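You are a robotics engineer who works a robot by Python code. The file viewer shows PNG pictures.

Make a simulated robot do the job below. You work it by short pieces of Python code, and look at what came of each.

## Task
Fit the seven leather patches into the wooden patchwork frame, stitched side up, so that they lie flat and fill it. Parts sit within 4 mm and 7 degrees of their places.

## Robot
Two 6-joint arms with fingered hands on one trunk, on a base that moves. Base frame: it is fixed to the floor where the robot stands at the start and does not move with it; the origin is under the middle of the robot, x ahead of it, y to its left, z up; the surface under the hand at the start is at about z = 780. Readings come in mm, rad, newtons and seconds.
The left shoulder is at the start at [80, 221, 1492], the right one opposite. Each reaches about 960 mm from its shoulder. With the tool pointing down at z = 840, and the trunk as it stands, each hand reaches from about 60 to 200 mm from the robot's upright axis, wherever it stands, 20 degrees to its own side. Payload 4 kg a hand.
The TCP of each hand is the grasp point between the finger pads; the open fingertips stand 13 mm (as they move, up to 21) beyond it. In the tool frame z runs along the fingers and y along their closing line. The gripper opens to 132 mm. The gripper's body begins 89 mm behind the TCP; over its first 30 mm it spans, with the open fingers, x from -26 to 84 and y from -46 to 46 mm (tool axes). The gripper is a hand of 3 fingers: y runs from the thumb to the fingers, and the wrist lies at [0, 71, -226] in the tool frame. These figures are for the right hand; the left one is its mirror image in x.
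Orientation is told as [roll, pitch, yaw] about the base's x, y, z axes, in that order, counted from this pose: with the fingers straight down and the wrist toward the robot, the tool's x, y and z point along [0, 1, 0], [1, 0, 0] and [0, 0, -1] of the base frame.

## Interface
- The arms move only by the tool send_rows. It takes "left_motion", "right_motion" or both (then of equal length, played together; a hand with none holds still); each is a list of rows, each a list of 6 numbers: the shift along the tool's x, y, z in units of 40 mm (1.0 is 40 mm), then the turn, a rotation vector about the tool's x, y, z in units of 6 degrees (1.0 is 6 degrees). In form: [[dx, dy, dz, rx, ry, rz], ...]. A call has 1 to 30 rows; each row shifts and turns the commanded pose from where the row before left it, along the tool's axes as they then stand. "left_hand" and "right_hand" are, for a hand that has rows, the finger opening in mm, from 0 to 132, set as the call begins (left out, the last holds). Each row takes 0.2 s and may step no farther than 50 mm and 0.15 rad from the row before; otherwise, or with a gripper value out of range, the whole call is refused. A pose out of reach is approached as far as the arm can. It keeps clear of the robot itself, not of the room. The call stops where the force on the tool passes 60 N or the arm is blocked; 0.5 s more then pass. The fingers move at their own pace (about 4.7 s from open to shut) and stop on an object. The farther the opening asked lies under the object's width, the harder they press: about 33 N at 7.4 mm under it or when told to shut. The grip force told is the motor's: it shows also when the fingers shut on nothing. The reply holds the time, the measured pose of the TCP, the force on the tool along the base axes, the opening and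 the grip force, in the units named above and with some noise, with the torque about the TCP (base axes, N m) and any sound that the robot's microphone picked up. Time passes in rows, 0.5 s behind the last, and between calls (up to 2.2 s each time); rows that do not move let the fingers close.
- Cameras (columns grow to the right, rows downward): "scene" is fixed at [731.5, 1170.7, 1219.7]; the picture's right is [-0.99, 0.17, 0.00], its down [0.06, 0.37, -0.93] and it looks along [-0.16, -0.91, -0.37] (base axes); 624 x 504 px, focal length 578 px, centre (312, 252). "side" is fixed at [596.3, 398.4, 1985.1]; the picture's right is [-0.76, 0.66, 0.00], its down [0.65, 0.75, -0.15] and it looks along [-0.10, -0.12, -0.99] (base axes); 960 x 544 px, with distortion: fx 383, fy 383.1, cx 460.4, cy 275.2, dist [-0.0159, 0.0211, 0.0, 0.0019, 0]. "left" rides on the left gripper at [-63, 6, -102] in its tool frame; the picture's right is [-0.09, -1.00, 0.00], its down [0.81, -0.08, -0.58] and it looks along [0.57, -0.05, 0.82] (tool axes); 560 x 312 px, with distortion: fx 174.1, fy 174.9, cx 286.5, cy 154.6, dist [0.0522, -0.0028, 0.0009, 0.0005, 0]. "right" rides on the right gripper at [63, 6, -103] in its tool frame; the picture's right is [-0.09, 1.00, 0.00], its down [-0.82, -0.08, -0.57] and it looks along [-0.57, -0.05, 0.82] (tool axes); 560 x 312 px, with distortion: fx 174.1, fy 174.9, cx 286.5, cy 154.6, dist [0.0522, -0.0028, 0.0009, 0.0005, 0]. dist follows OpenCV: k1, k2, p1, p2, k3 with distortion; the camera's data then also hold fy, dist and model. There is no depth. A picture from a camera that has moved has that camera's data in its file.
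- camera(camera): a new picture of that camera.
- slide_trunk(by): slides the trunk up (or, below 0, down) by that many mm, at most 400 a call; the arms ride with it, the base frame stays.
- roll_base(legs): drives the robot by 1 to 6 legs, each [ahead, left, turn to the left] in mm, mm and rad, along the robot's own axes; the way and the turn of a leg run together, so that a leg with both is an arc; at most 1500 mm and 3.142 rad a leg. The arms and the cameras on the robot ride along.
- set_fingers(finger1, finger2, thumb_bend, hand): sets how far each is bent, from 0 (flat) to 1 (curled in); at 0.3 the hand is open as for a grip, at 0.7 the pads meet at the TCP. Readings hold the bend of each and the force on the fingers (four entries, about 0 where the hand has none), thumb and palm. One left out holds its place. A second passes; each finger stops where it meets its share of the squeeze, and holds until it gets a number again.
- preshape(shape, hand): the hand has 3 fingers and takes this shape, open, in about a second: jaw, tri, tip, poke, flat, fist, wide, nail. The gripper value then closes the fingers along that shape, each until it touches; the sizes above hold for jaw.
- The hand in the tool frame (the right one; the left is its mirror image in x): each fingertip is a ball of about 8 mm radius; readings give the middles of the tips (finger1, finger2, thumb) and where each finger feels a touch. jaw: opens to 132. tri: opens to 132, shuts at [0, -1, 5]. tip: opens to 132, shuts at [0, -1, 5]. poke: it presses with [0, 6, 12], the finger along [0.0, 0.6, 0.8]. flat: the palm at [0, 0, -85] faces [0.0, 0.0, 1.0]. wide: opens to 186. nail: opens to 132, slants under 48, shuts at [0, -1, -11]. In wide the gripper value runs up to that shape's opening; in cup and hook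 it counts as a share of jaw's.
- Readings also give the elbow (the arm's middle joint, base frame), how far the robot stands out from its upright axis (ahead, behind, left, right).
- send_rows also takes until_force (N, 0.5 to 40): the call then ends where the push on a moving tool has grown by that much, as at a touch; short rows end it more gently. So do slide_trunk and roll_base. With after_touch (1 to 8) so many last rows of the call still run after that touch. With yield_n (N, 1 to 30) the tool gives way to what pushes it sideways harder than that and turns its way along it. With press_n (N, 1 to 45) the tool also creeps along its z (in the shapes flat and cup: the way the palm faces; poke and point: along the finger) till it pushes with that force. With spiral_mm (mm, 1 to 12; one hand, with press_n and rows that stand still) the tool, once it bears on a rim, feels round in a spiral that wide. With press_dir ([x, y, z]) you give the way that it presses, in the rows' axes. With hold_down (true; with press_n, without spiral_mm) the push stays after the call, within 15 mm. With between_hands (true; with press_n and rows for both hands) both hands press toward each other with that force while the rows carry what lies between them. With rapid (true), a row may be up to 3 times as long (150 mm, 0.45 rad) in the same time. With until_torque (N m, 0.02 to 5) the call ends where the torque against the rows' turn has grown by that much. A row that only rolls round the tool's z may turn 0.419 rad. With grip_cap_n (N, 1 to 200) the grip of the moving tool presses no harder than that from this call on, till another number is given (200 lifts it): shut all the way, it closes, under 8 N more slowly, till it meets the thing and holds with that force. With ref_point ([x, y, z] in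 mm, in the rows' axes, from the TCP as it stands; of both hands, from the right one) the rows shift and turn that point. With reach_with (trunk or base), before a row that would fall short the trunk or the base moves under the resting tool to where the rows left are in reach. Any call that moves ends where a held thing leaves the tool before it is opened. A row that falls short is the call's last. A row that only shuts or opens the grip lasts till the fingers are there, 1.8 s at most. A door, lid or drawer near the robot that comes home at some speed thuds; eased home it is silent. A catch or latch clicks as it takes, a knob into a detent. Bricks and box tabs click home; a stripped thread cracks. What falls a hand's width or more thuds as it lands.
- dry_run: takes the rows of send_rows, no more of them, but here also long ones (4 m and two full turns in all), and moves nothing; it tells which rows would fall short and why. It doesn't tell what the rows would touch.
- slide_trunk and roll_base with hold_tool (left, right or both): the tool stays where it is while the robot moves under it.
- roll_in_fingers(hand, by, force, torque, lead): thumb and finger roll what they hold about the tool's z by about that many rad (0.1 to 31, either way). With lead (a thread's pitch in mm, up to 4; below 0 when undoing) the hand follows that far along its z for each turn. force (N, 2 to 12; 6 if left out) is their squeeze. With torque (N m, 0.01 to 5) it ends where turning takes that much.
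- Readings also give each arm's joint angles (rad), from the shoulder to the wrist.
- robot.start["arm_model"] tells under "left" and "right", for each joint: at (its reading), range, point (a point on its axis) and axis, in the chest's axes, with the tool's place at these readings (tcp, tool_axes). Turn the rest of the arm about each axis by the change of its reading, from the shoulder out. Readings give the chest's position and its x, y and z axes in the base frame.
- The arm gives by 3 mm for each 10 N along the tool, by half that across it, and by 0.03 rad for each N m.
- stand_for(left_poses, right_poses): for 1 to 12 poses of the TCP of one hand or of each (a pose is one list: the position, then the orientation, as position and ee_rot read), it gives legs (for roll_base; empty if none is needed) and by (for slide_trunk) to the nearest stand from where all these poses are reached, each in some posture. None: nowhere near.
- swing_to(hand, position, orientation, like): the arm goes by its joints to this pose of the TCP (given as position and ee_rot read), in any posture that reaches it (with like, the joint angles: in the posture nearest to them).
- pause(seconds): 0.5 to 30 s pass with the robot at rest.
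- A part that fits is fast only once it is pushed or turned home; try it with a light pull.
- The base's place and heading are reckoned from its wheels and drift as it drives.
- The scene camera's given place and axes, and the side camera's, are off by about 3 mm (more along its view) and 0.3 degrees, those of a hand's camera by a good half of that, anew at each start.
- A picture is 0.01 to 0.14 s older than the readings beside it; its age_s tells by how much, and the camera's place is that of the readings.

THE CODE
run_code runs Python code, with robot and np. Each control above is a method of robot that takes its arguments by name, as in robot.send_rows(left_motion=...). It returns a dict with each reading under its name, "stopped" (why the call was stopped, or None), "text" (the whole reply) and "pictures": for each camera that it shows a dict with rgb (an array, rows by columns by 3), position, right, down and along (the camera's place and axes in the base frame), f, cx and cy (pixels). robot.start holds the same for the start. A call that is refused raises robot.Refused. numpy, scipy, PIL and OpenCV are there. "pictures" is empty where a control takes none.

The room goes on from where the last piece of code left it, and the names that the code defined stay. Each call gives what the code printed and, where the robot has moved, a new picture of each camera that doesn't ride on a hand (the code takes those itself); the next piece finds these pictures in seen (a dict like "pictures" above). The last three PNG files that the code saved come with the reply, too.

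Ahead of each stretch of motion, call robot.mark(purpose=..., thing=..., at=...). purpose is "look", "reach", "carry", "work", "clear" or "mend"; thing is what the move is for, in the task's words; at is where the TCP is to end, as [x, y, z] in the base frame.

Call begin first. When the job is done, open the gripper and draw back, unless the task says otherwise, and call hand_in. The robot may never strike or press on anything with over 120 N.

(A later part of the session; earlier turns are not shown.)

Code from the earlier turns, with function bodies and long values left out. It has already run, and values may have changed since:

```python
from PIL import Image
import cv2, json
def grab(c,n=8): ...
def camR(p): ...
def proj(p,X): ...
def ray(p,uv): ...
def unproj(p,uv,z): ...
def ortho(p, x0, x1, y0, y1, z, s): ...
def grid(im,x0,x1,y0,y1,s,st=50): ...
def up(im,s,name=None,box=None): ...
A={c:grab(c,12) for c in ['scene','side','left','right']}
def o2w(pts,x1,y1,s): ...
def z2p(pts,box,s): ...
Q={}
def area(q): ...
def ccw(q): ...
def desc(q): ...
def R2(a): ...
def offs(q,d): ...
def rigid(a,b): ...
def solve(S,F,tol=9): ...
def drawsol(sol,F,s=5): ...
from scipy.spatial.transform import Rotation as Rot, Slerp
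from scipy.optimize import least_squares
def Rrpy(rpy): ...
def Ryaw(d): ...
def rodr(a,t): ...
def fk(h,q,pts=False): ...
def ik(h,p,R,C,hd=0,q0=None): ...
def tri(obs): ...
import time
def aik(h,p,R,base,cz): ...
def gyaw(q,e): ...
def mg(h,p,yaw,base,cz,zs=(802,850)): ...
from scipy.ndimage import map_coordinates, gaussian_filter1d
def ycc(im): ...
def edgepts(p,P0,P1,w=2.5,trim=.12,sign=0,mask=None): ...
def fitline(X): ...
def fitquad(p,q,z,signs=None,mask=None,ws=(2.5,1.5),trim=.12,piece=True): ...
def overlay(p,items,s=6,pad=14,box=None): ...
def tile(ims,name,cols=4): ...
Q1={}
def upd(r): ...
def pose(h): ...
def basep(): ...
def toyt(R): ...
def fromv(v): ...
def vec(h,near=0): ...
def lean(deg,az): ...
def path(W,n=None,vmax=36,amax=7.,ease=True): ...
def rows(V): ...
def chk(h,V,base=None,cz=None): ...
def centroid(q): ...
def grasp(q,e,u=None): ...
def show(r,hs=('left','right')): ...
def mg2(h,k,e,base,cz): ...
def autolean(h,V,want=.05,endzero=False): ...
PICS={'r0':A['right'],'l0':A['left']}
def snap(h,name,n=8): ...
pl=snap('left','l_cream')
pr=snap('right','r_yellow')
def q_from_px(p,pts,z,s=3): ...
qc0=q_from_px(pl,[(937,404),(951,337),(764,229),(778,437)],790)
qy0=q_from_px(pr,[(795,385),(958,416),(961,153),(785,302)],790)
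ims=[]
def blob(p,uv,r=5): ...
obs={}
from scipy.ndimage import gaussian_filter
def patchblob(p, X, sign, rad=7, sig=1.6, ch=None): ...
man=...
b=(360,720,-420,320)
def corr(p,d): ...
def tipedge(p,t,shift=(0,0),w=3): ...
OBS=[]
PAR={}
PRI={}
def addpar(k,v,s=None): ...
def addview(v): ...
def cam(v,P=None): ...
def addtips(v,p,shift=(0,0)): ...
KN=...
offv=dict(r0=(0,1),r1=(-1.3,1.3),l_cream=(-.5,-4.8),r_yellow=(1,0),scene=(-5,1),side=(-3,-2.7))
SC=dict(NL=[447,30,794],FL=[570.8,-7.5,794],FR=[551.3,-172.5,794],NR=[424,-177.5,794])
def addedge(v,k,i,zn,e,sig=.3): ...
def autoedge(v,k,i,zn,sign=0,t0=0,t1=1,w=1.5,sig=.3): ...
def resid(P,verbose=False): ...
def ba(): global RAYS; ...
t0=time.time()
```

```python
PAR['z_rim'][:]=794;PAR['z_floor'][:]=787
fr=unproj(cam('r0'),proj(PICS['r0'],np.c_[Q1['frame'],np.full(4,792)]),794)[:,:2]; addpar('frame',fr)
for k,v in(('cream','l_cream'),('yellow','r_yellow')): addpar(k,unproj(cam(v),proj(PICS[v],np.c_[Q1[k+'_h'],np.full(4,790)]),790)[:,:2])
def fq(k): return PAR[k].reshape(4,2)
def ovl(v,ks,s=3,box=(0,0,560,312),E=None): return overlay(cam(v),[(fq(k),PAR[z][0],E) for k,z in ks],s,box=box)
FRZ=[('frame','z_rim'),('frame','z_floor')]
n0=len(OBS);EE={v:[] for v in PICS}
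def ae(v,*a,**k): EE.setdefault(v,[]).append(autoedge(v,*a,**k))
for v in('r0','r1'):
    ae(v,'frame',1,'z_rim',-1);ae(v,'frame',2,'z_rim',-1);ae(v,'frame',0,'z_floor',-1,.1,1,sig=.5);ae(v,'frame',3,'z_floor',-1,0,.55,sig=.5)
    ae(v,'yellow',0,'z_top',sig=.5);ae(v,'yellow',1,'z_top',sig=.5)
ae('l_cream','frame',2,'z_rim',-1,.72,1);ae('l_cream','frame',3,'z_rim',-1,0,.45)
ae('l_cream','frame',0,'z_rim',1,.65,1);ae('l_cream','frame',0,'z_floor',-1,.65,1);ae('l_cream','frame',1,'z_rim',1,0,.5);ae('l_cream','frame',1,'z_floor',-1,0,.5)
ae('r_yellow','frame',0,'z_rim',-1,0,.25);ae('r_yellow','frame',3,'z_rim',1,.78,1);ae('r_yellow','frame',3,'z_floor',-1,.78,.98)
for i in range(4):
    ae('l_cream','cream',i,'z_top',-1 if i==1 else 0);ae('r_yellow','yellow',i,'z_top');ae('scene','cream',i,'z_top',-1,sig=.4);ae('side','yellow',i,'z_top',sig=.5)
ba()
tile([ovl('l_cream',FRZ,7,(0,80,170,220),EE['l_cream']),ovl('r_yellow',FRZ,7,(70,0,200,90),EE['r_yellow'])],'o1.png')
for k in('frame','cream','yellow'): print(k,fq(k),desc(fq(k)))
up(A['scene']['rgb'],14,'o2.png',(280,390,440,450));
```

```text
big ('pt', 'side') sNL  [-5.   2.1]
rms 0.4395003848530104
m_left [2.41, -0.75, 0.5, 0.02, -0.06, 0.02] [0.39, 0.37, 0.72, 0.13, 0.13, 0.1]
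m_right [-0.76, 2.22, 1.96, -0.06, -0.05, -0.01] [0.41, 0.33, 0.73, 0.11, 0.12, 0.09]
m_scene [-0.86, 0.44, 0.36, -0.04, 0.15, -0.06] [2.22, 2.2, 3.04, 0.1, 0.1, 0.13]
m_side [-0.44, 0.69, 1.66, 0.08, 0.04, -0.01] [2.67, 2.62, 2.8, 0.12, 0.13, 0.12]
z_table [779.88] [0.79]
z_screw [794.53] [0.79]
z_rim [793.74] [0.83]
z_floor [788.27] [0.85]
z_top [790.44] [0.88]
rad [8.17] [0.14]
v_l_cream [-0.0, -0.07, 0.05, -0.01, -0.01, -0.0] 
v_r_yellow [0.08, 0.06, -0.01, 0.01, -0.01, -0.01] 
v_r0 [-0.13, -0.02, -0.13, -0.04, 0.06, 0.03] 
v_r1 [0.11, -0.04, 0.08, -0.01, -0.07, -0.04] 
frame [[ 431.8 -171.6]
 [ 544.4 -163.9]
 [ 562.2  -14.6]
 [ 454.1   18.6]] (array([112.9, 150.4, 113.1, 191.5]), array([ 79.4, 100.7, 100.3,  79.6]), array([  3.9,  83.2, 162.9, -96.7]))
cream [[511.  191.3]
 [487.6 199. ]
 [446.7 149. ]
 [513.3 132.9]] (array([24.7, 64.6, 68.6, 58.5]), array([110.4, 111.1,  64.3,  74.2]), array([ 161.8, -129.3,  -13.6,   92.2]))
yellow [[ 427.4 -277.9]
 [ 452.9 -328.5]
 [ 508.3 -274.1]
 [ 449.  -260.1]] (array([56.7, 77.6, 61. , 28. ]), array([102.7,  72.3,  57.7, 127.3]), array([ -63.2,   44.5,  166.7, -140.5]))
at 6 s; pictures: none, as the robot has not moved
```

View /workdir/runs/start0/o1.png

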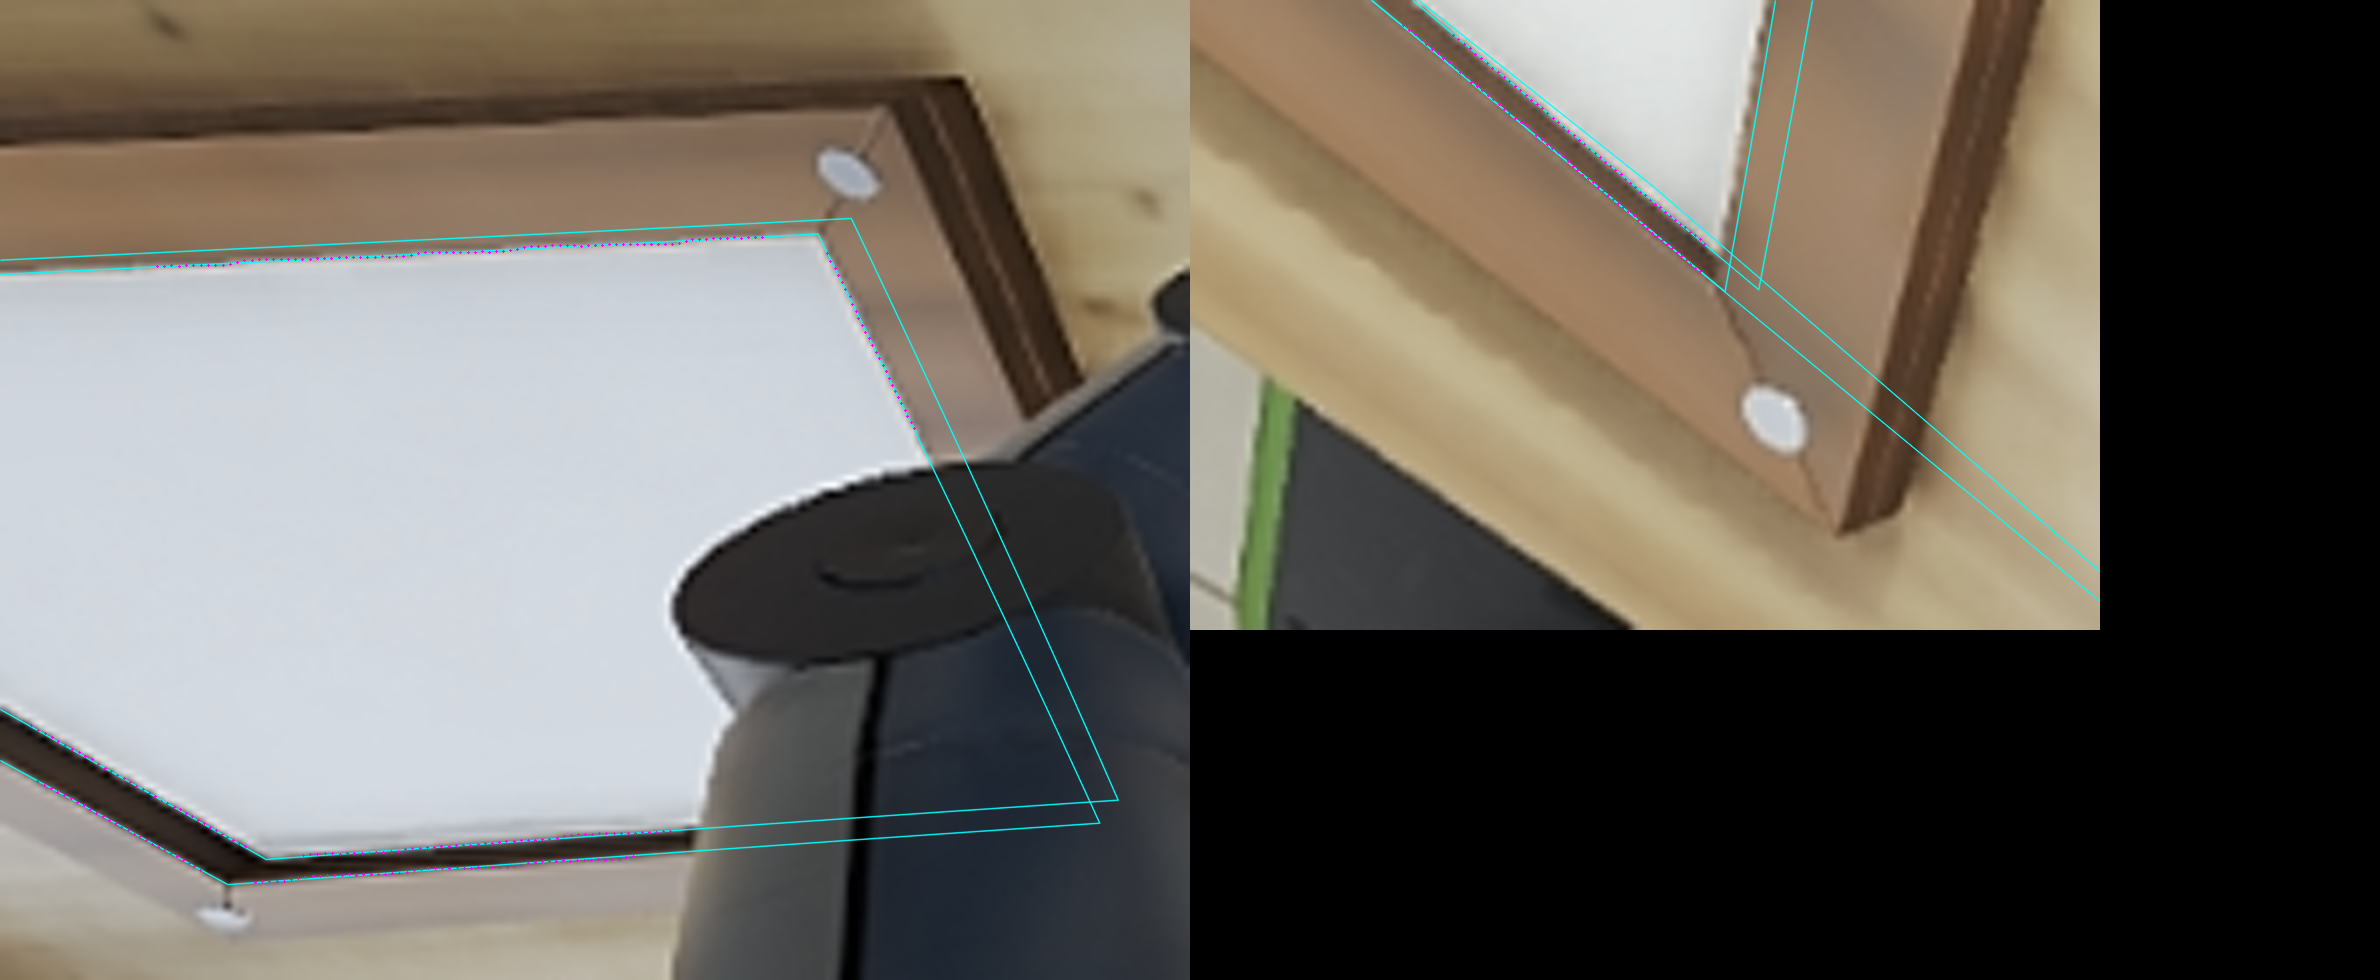

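View /workdir/runs/start0/o2.png

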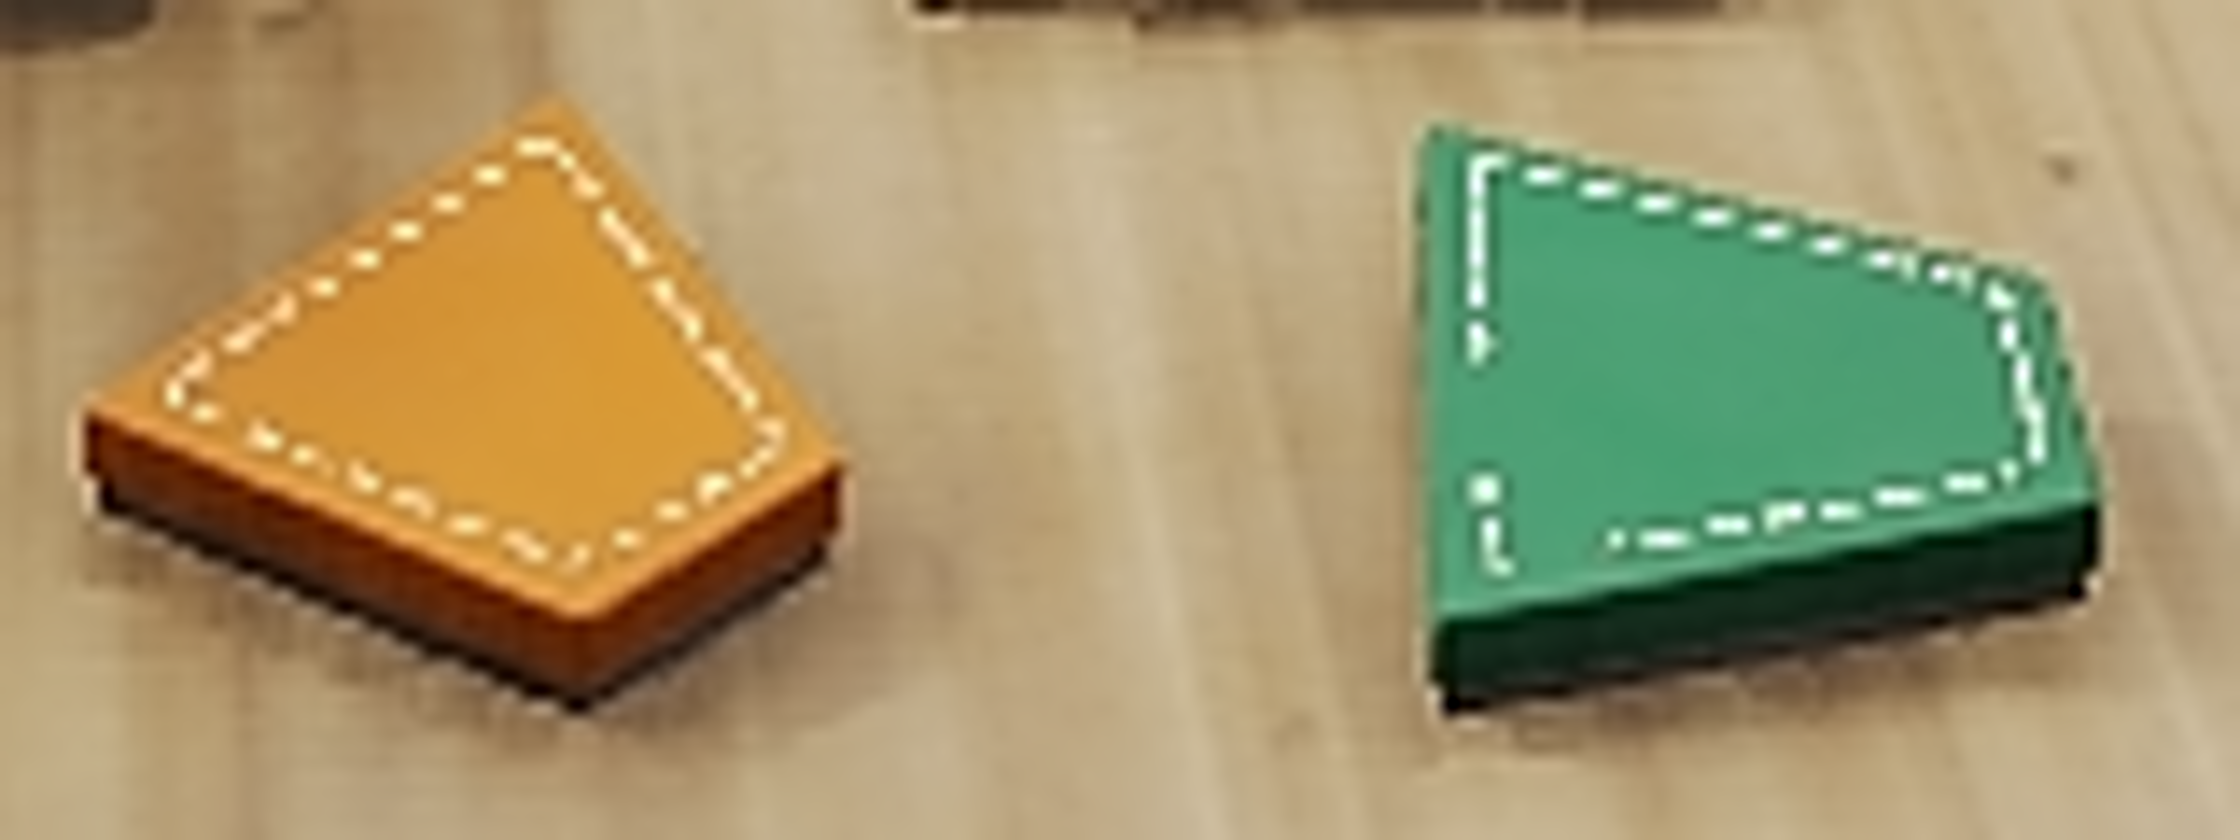

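```python
ae('r_yellow','frame',0,'z_rim',-1,0,.25,w=3)
PRI['z_top']=(np.array([790.]),np.array([.3]));PRI['z_table']=(np.array([780.]),np.array([.3]))
ba()
def ycc(im,k=1.2): return np.stack([im@[.299,.587,.114],k*(im@[-.169,-.331,.5]),k*(im@[.5,-.419,-.081])],-1)
SH={'cream':fq('cream').copy(),'yellow':fq('yellow').copy()};SW={'cream':.3,'yellow':.3};ims=[]
for k,v in dict(blue='scene',brown='scene',orange='scene',green='scene',red='r0').items():
    p=cam(v); p['ycc']=ycc(p['rgb'].astype(float),3 if k in('orange','red') else 1); q0=unproj(p,proj(PICS[v],np.c_[Q[k],np.full(4,790)]),790)[:,:2]
    q,E,sc=fitquad(p,q0,790,ws=(1.2,1.),signs=[0,0,0,-1] if k=='red' else None); SH[k]=q; SW[k]=.5 if k!='red' else 1.2; L,a,_=desc(q); print(k,q.mean(0),L,a,sc); ims.append(overlay(p,[(q,790,E)],7,6))
tile(ims,'o1.png')
def cells(F,x):
    NR,FR,FL,NL=offs(F,-x[12]); l=lambda a,b,t:a+(b-a)*t
    ML,MR=l(NL,FL,x[0]),l(NR,FR,x[1]); f=[l(FL,FR,t) for t in x[2:4]]; m=[l(ML,MR,t) for t in x[4:9]]; n=[l(NL,NR,t) for t in x[9:12]]
    c=dict(blue=[ML,m[0],f[0],FL],yellow=[m[1],f[1],f[0],m[0]],brown=[f[1],m[1],MR,FR],red=[n[0],m[2],ML,NL],cream=[m[3],m[2],n[0],n[1]],green=[n[1],n[2],m[4],m[3]],orange=[MR,m[4],n[2],NR])
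    return {k:offs(np.array(v),-x[13]) for k,v in c.items()}
def fit_to(a,b): th,t=rigid(a,b); return a@R2(th).T+t
def fittile(F):
    f=lambda x:np.concatenate([((fit_to(SH[k],c)-c)/SW[k]).ravel() for k,c in cells(F,x).items()])
    r=least_squares(f,[.55,.45,.2,.74,.43,.61,.27,.42,.82,.15,.52,.68,.8,.8],loss='soft_l1'); c=cells(F,r.x)
    print('gaps',r.x[12:].round(2).tolist(),{k:round(float(np.abs(fit_to(SH[k],c[k])-c[k]).max()),1) for k in c}); return r.x,c
XT,CEL=fittile(fq('frame')); print(fq('frame'),desc(fq('frame')))
Image.fromarray(drawsol({k:fit_to(SH[k],CEL[k]) for k in CEL},fq('frame'),6)).save('o2.png')
```

```text
big ('pt', 'side') sNL  [-5.   2.1]
rms 0.4414603355300917
m_left [2.41, -0.79, 0.57, 0.03, -0.06, 0.03] [0.39, 0.36, 0.64, 0.13, 0.13, 0.1]
m_right [-0.76, 2.23, 1.98, -0.07, -0.05, -0.02] [0.41, 0.32, 0.6, 0.11, 0.12, 0.09]
m_scene [-1.02, 1.22, 0.39, -0.07, 0.14, -0.1] [2.19, 1.92, 3.01, 0.09, 0.1, 0.12]
m_side [-0.46, 0.7, 1.72, 0.08, 0.04, -0.0] [2.67, 2.62, 2.8, 0.12, 0.13, 0.12]
z_table [779.93] [0.27]
z_screw [794.57] [0.43]
z_rim [793.82] [0.47]
z_floor [788.37] [0.49]
z_top [790.09] [0.27]
rad [8.18] [0.13]
v_l_cream [-0.01, -0.07, 0.06, -0.01, -0.01, 0.0] 
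v_r_yellow [0.08, 0.06, 0.0, 0.02, -0.01, -0.01] 
v_r0 [-0.13, -0.02, -0.14, -0.04, 0.06, 0.03] 
v_r1 [0.11, -0.05, 0.08, -0.01, -0.07, -0.04] 
blue [867.2 589. ] [70.7 61.6 29.2 48.8] [ 83.4  54.3 122.6  99.7] [0.1, 0.22, 0.11, 0.1]
brown [763.8 593.4] [56.3 66.7 60.  38.5] [107.4  77.1  74.8 100.7] [0.1, 0.4, 0.1, 0.1]
orange [636.2 628.2] [29.9 55.2 59.7 49.7] [104.8 107.8  67.9  79.5] [0.1, 0.1, 0.1, 0.1]
green [535.  643.8] [29.6 55.9 66.3 58.1] [105.3 112.3  71.4  70.9] [0.1, 0.23, 0.4, 0.18]
red [688.1 -92.4] [63.6 46.1 58.8 29. ] [108.   69.8  94.7  87.5] [0.1, 0.17, 0.1, 0.35]
gaps [0.27, 0.6] {'blue': 0.6, 'yellow': 0.3, 'brown': 0.4, 'red': 2.6, 'cream': 0.2, 'green': 0.3, 'orange': 0.2}
[[ 432.  -170.7]
 [ 544.4 -163.9]
 [ 562.2  -14.5]
 [ 454.1   18.7]] (array([112.7, 150.4, 113.1, 190.6]), array([ 79.9, 100.2, 100.3,  79.6]), array([  3.4,  83.2, 162.9, -96.7]))
at 6 s; pictures: o1.png, o2.png
```

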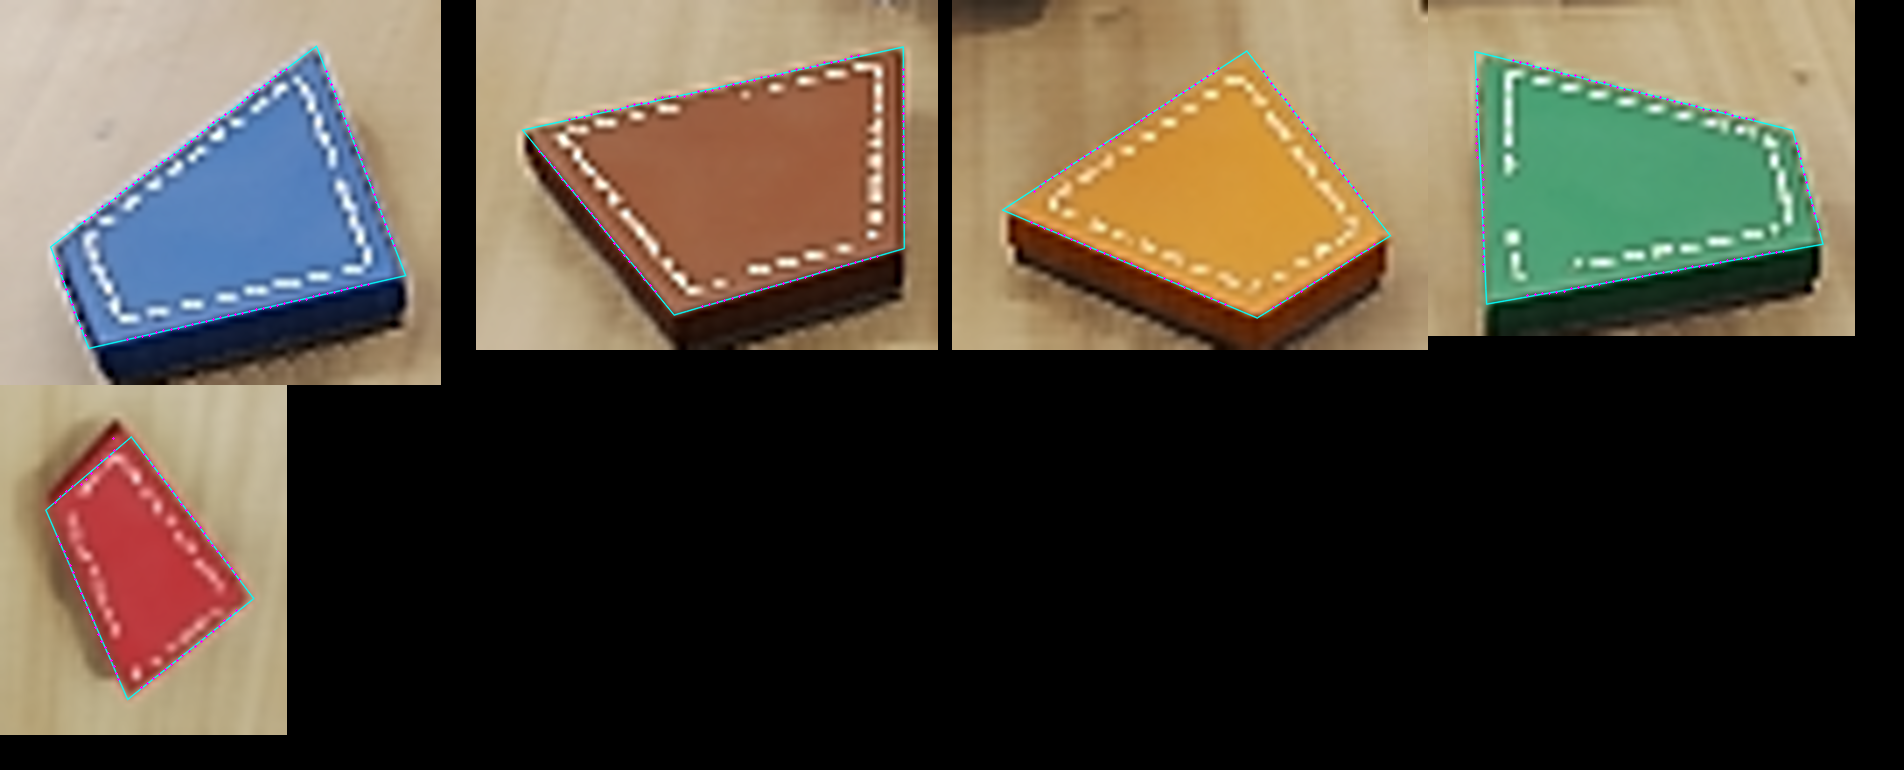

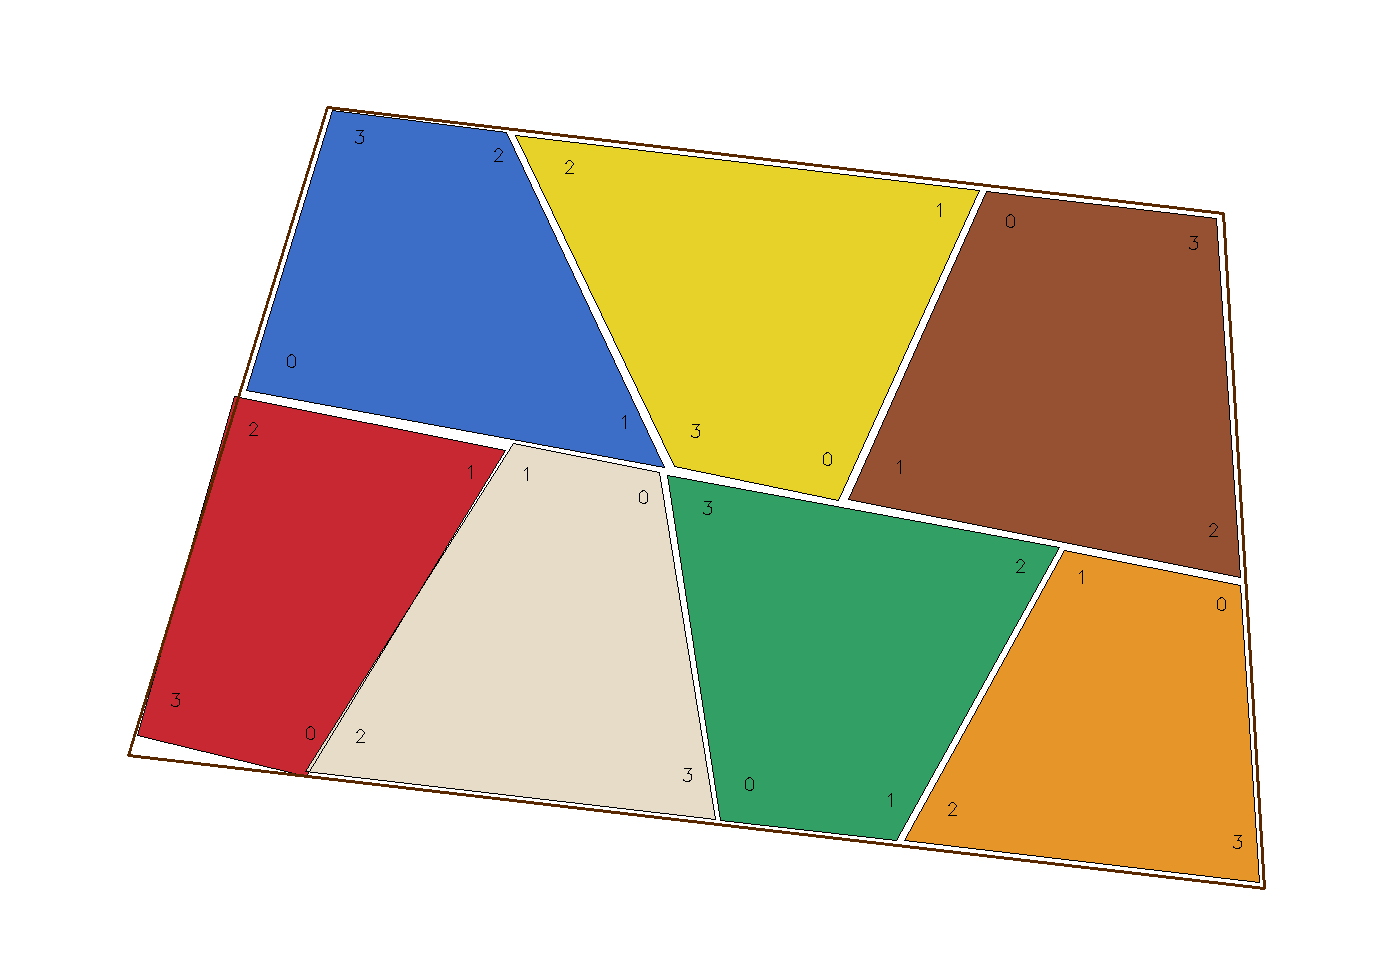

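```python
def wrap(a,near): return near+(a-near+180)%360-180
def go(h,W,near,n=None,hand=None,al=False,vmax=36,amax=7.,extra=0,**kw):
    V=path([vec(h,near)]+W,n,vmax,amax)
    if al: V=autolean(h,V,.04,True)
    a={h+'_motion':rows(V)+[[0]*6]*extra}
    d=robot.dry_run(**a)['text']
    if not d.startswith('every row'): chk(h,V); print(d); raise RuntimeError('not in reach')
    if hand is not None: a[h+'_hand']=hand
    r=upd(robot.send_rows(**a,**kw)); show(r,(h,)); print('   aim',np.round(V[-1],2).tolist())
    ex=[l for l in r['text'].split('\n') if not l.startswith(('left_','right_','time_s','trunk t','robot x','stands','chest'))]
    if ex: print(ex)
    return r
gc=grasp(fq('cream'),2); print(gc)
robot.mark(purpose='reach',thing='cream leather patch',at=[float(gc[0][0]),float(gc[0][1]),794.7])
r=go('left',[[*gc[0],815,gc[1]],[*gc[0],794.7,gc[1]]],-106,n=6,hand=67)
p=snap('left','l_cream2'); tile([ovl('l_cream2',[('cream','z_top')]+FRZ)],'o1.png')
```

```text
(array([489.2, 168.3]), np.float64(-103.59237794014201), 57.63169029615747, array([36.7, 36.7, 28.1, 52.7, 68.7]))
t 8.2 stopped None base [0.5, -2.0, 0.006] chest [-0.3, -1.4, 1556.8] {}
left [488.8, 168.1, 802.4, -103.19, 1.8, -0.36] F [-5.0, 0.1, 21.3] open 65.8 grip 0.1 [0.1, 0.0, 0.1, 0.1, 21.4, 0.0] [[-12.8, 40.9, 5.5], [11.5, 40.9, 5.6], [0.5, -42.3, 2.7]] q [-0.316, 0.202, 0.0, 0.956, -0.757, -1.319, -1.23]
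   aim [489.18, 168.28, 794.7, -103.59, 0.0, 0.0]
["left joints allow a turn about the tool's z of: [1.396, -4.712]"]
at 8 s; pictures: scene, side, o1.png
```

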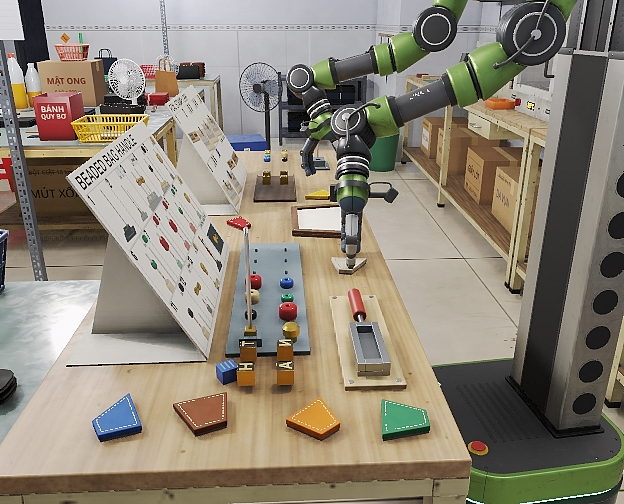

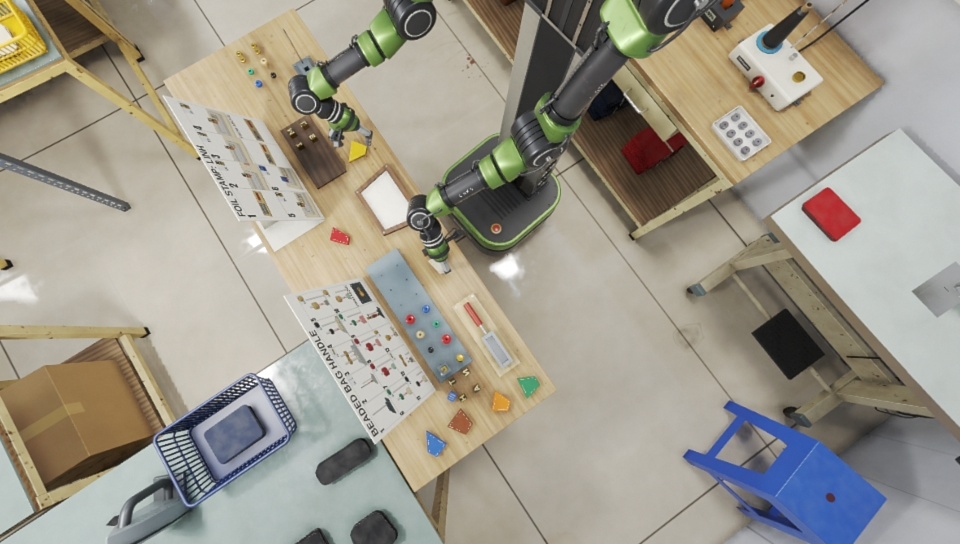

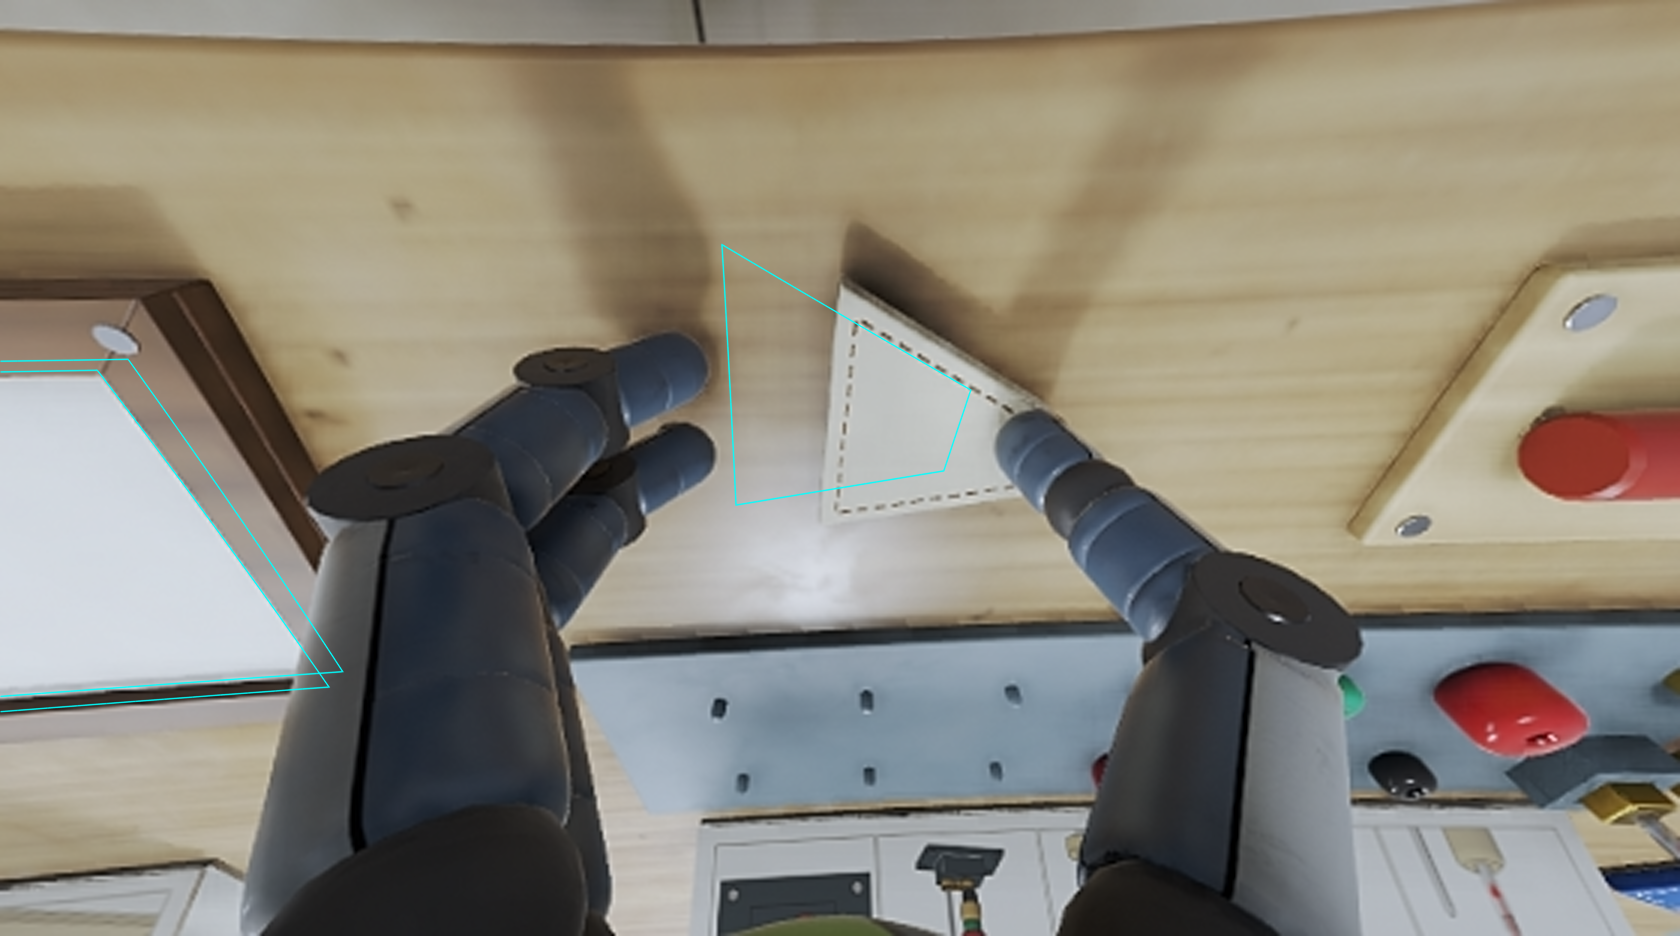

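```python
_RC={}
def fmask(v,extra=1.5):
    pp=PICS[v]; p=corr(pp,PAR['m_'+pp['h']])
    if 'd' not in _RC:
        yy,xx=np.mgrid[:312,:560]; d=ray(pp,np.stack([xx,yy],-1))@camR(pp).T; _RC['d']=d/np.linalg.norm(d,axis=2)[...,None]
    d=_RC['d']@camR(p); m=np.zeros((312,560),bool)
    for t in pp['tips']:
        sg=np.sign(t[1]); J=np.array([t[0],sg*60,-38]); B=np.array([t[0],sg*38,-88])
        for c,r in [(t+(J-t)*s,8.2+3.5*min(1,s*2)) for s in np.linspace(0,1,10)]+[(J+(B-J)*s,12) for s in np.linspace(0,1,8)]:
            c=pp['tcp']+pp['R']@c-p['position']; a=d@c; m|=(c@c-a*a<(r+extra)**2)&(a>0)
    return m
def polymask(p,X,dil=2):
    L=np.vstack([X[i]+(X[j]-X[i])*np.linspace(0,1,12)[:,None] for i in range(len(X)) for j in range(i)]); m=np.zeros(p['rgb'].shape[:2],np.uint8)
    c=(L-p['position'])@camR(p).T; L=L[(c[:,2]>5)&(np.hypot(c[:,0],c[:,1])<3*c[:,2])]
    if len(L)<3: return m>0
    cv2.fillConvexPoly(m,cv2.convexHull(proj(p,L).round().astype(np.int32)),1); return cv2.dilate(m,np.ones((2*dil+1,2*dil+1),np.uint8))>0
def prism(q,z0,z1): return np.r_[np.c_[q,np.full(4,z0)],np.c_[q,np.full(4,z1)]]
def fitrigid(p,q,z,mask=None,ws=(3,1.5,1.2),signs=None,edges=range(4),k=1.2,freez=False):
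    p=dict(p); p['ycc']=ycc(p['rgb'].astype(float),k); q=q.copy(); z=float(z)
    for w in ws:
        E=[]
        for i in range(4):
            a,b=np.r_[q[i],z],np.r_[q[(i+1)%4],z]; d=b-a; nn=np.array([d[1],-d[0],0]); sg=0
            mid=(a+b)/2; T=proj(p,b)-proj(p,a); T/=np.linalg.norm(T); v=proj(p,mid-[0,0,7])-proj(p,mid)
            if nn@(p['position']-a)>0 and abs(T[0]*v[1]-T[1]*v[0])>1.2: sg=-1
            if signs is not None and signs[i] is not None: sg=signs[i]
            E.append(edgepts(p,a,b,w,.06,sg,mask) if i in edges else np.zeros((0,2)))
        D=[ray(p,e) for e in E]; c=q.mean(0)
        def f(x,split=False):
            qq=(q-c)@R2(x[2]/30).T+c+x[:2]; o=[]
            for i in range(4):
                X=p['position']+D[i]*((z+x[3]-p['position'][2])/D[i][:,2])[:,None]; d=qq[(i+1)%4]-qq[i]; o.append((X[:,:2]-qq[i])@[d[1],-d[0]]/np.linalg.norm(d))
            return (qq,o) if split else np.r_[np.concatenate(o),x[:3]*.01,x[3]*(.01 if freez else 100)]
        x=least_squares(f,np.zeros(4),loss='soft_l1' if w>2 else 'cauchy',f_scale=.3).x; q,o=f(x,True); z+=x[3]
    return q,z,E,[(len(r),round(float(np.median(r)),2)) if len(r) else None for r in o]
p=cam('l_cream2'); q0=q_from_px(p,[(843,280),(821,524)],790); th,t=rigid(SH['cream'][2:],q0)
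qc,_,E,info=fitrigid(p,SH['cream']@R2(th).T+t,790,fmask('l_cream2'),signs=[0,-1,-1,0],k=2); print(qc,info,qc.mean(0)-fq('cream').mean(0),grasp(qc,2))
im=overlay(p,[(qc,790,E)],3,box=(0,0,560,312)); m=cv2.resize(fmask('l_cream2').astype(np.uint8),None,fx=3,fy=3,interpolation=0)>0; im[m,1]=np.minimum(im[m,1],200)+50
tile([im],'o1.png')
sc2=grab('scene',4); sd2=grab('side',4)
tile([np.clip(np.abs(sc2['rgb']-PICS['scene']['rgb'])*3,0,255).astype(np.uint8),np.clip(np.abs(sd2['rgb']-PICS['side']['rgb'])*3,0,255).astype(np.uint8)],'o2.png')
print(r['text'])
```

```text
[[523.1 213.1]
 [499.7 221. ]
 [458.3 171.3]
 [524.9 154.6]] [None, (65, 0.16), (70, 0.16), (59, 0.4)] [11.7 22. ] (array([500.9, 190.3]), np.float64(-104.07968281422649), 57.63169029615755, array([36.7, 36.7, 28.1, 52.7, 68.7]))
time_s: 8.2
left_position: [488.8, 168.1, 802.4]
left_ee_rot: [-0.001, 0.032, -1.801]
left_force: [-5.0, 0.1, 21.3]
left_wrist_torque: [0.98, -0.15, 0.18]
left_opening: 65.8
left_finger_force: 0.1
left_shape: jaw
left_bend: [0.5, 0.5, 0.48]
left_finger forces: [0.1, 0.0, 0.1, 0.1, 21.4, 0.0]
left_fingertips: [[-12.8, 40.9, 5.5], [11.5, 40.9, 5.6], [0.5, -42.3, 2.7]]
left_touch: [-, -, [-0.3, -46.4, 12.4]]
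left_joint angles: [-0.316, 0.202, 0.0, 0.956, -0.757, -1.319, -1.23]
left_elbow: [183.0, 185.1, 1197.3]
right_position: [455.0, -285.9, 846.5]
right_ee_rot: [0.005, 0.003, -0.804]
right_force: [0.6, -0.2, 0.0]
right_wrist_torque: [0.0, 0.01, 0.01]
right_opening: 69.7
right_finger_force: 0.1
right_shape: jaw
right_bend: [0.49, 0.49, 0.49]
right_finger forces: [0.1, 0.1, 0.0, 0.0, 0.0, 0.0]
right_fingertips: [[11.9, 43.0, 5.3], [-12.1, 42.5, 5.2], [-0.4, -43.4, 4.6]]
right_joint angles: [0.267, 0.22, 0.0, 1.089, 0.36, -1.911, 0.55]
right_elbow: [191.1, -253.1, 1201.1]
left joints allow a turn about the tool's z of: [1.396, -4.712]
trunk travel left (down, up): [-810.0, 30.0]
robot x, y, heading: [0.5, -2.0, 0.006]
stands out: [567.0, 290.0, 309.0, 394.0]
chest position: [-0.3, -1.4, 1556.8]
chest axes: [[1.0, 0.0001, -0.0002], [-0.0001, 1.0, 0.0013], [0.0002, -0.0013, 1.0]]
at 8 s; pictures: o1.png, o2.png
```

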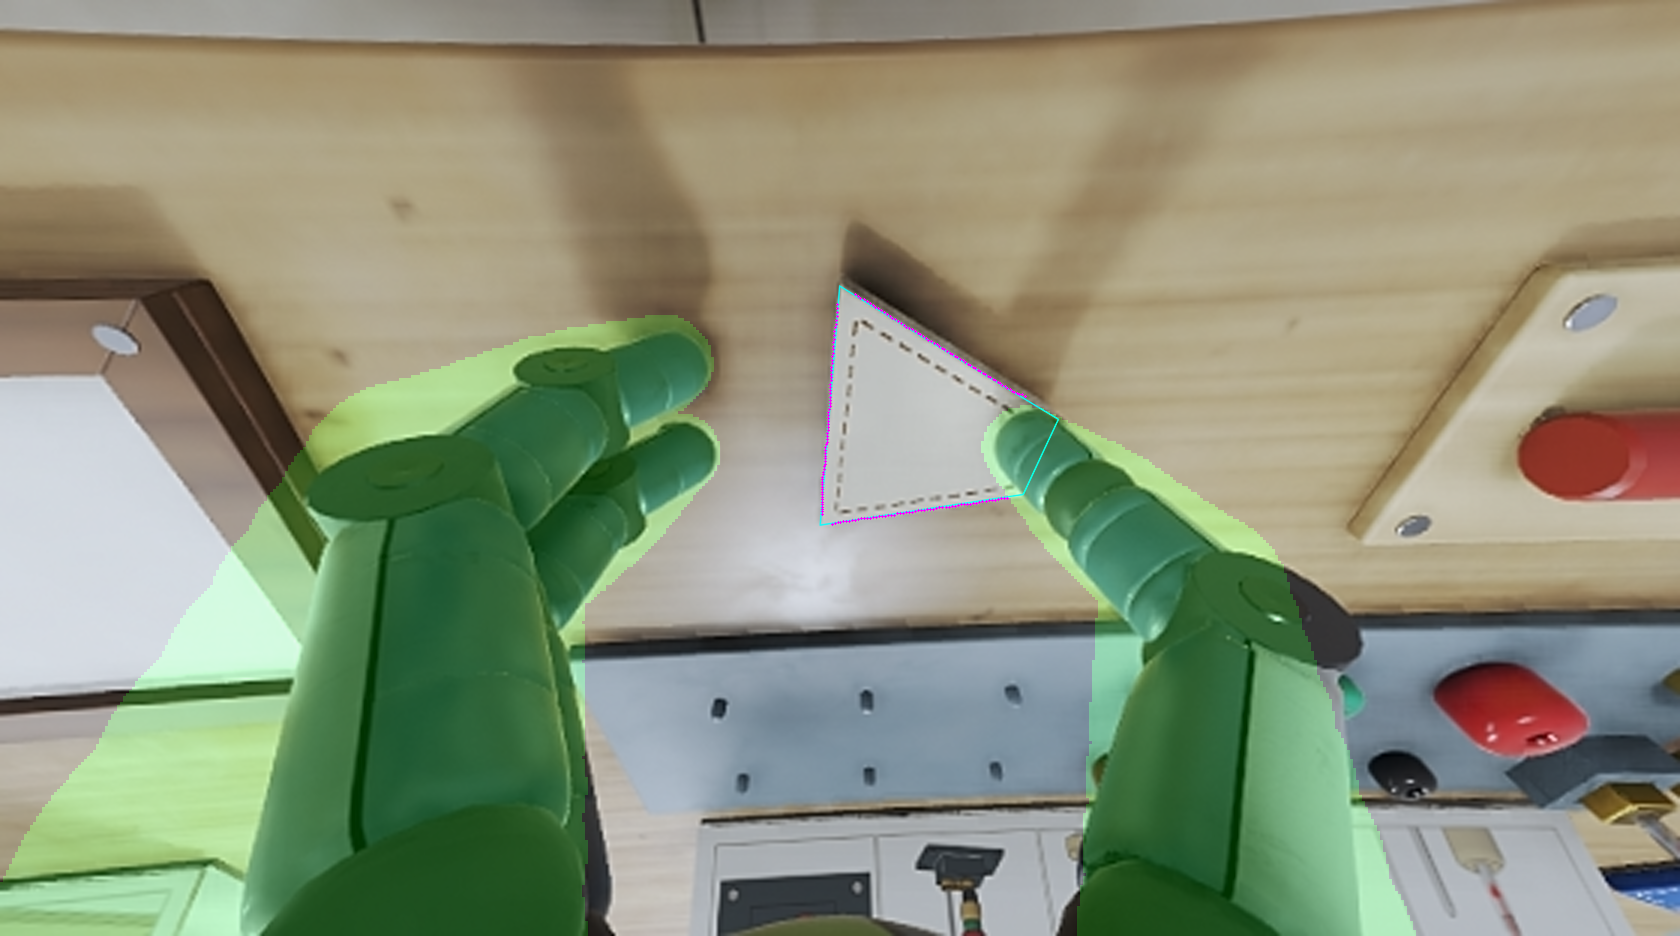

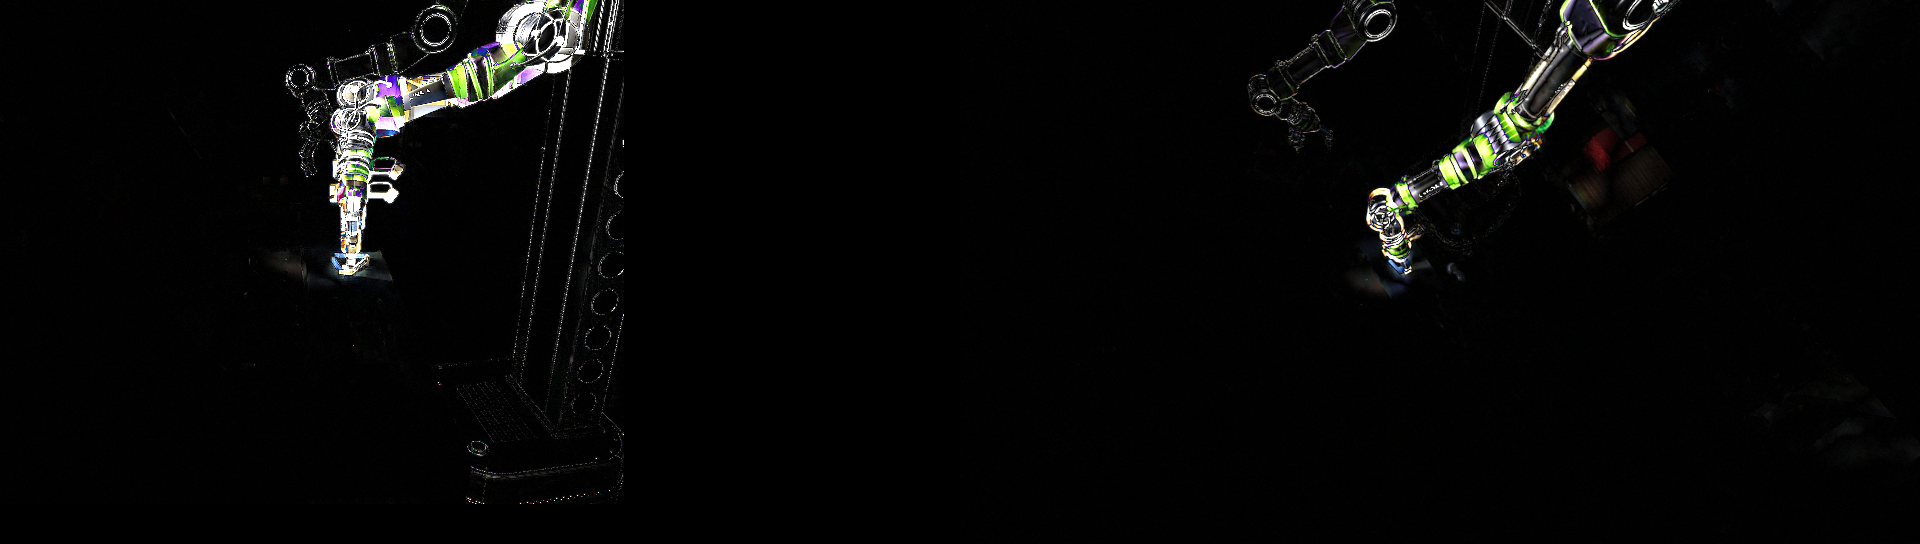

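```python
g2=grasp(qc,2)
robot.mark(purpose='mend',thing='cream leather patch',at=[float(g2[0][0]),float(g2[0][1]),797.])
V=path([[*gc[0],794.7,gc[1]],[*(gc[0]+[.5,1]),813,gc[1]],[*(gc[0]+g2[0])/2,818,g2[1]],[*g2[0],811,g2[1]]],7)
r=upd(robot.send_rows(left_motion=rows(V))); show(r,('left',)); print(V[-1])
snap('left','l_cream3'); p=cam('l_cream3')
qc,_,E,info=fitrigid(p,qc,790,fmask('l_cream3'),signs=[0,-1,-1,0],k=2); print(info,grasp(qc,2))
tile([overlay(p,[(qc,790,E)],5,box=(140,50,430,220))],'o1.png')
up(grab('scene',6)['rgb'],9,'o2.png',(285,120,405,280));
```

```text
t 10.1 stopped None base [0.6, -2.0, 0.006] chest [3.0, 0.1, 1556.3] {}
left [501.1, 190.0, 810.7, -104.11, -0.07, 0.19] F [0.0, -0.9, -0.8] open 66.4 grip 0.0 [0.1, 0.0, 0.0, 0.0, 0.0, 0.1] [[-12.8, 40.9, 5.5], [11.5, 40.9, 5.6], [0.0, -42.5, 3.5]] q [-0.241, 0.192, 0.0, 1.011, -0.733, -1.29, -1.332]
[ 500.9  190.3  811.  -104.1    0.     0. ]
[(24, 0.04), (81, 0.07), (74, 0.08), (59, 0.11)] (array([500.1, 189.2]), np.float64(-104.31307636457345), 57.631690296157544, array([36.7, 36.7, 28.1, 52.7, 68.7]))
at 10 s; pictures: scene, side, o1.png, o2.png
```

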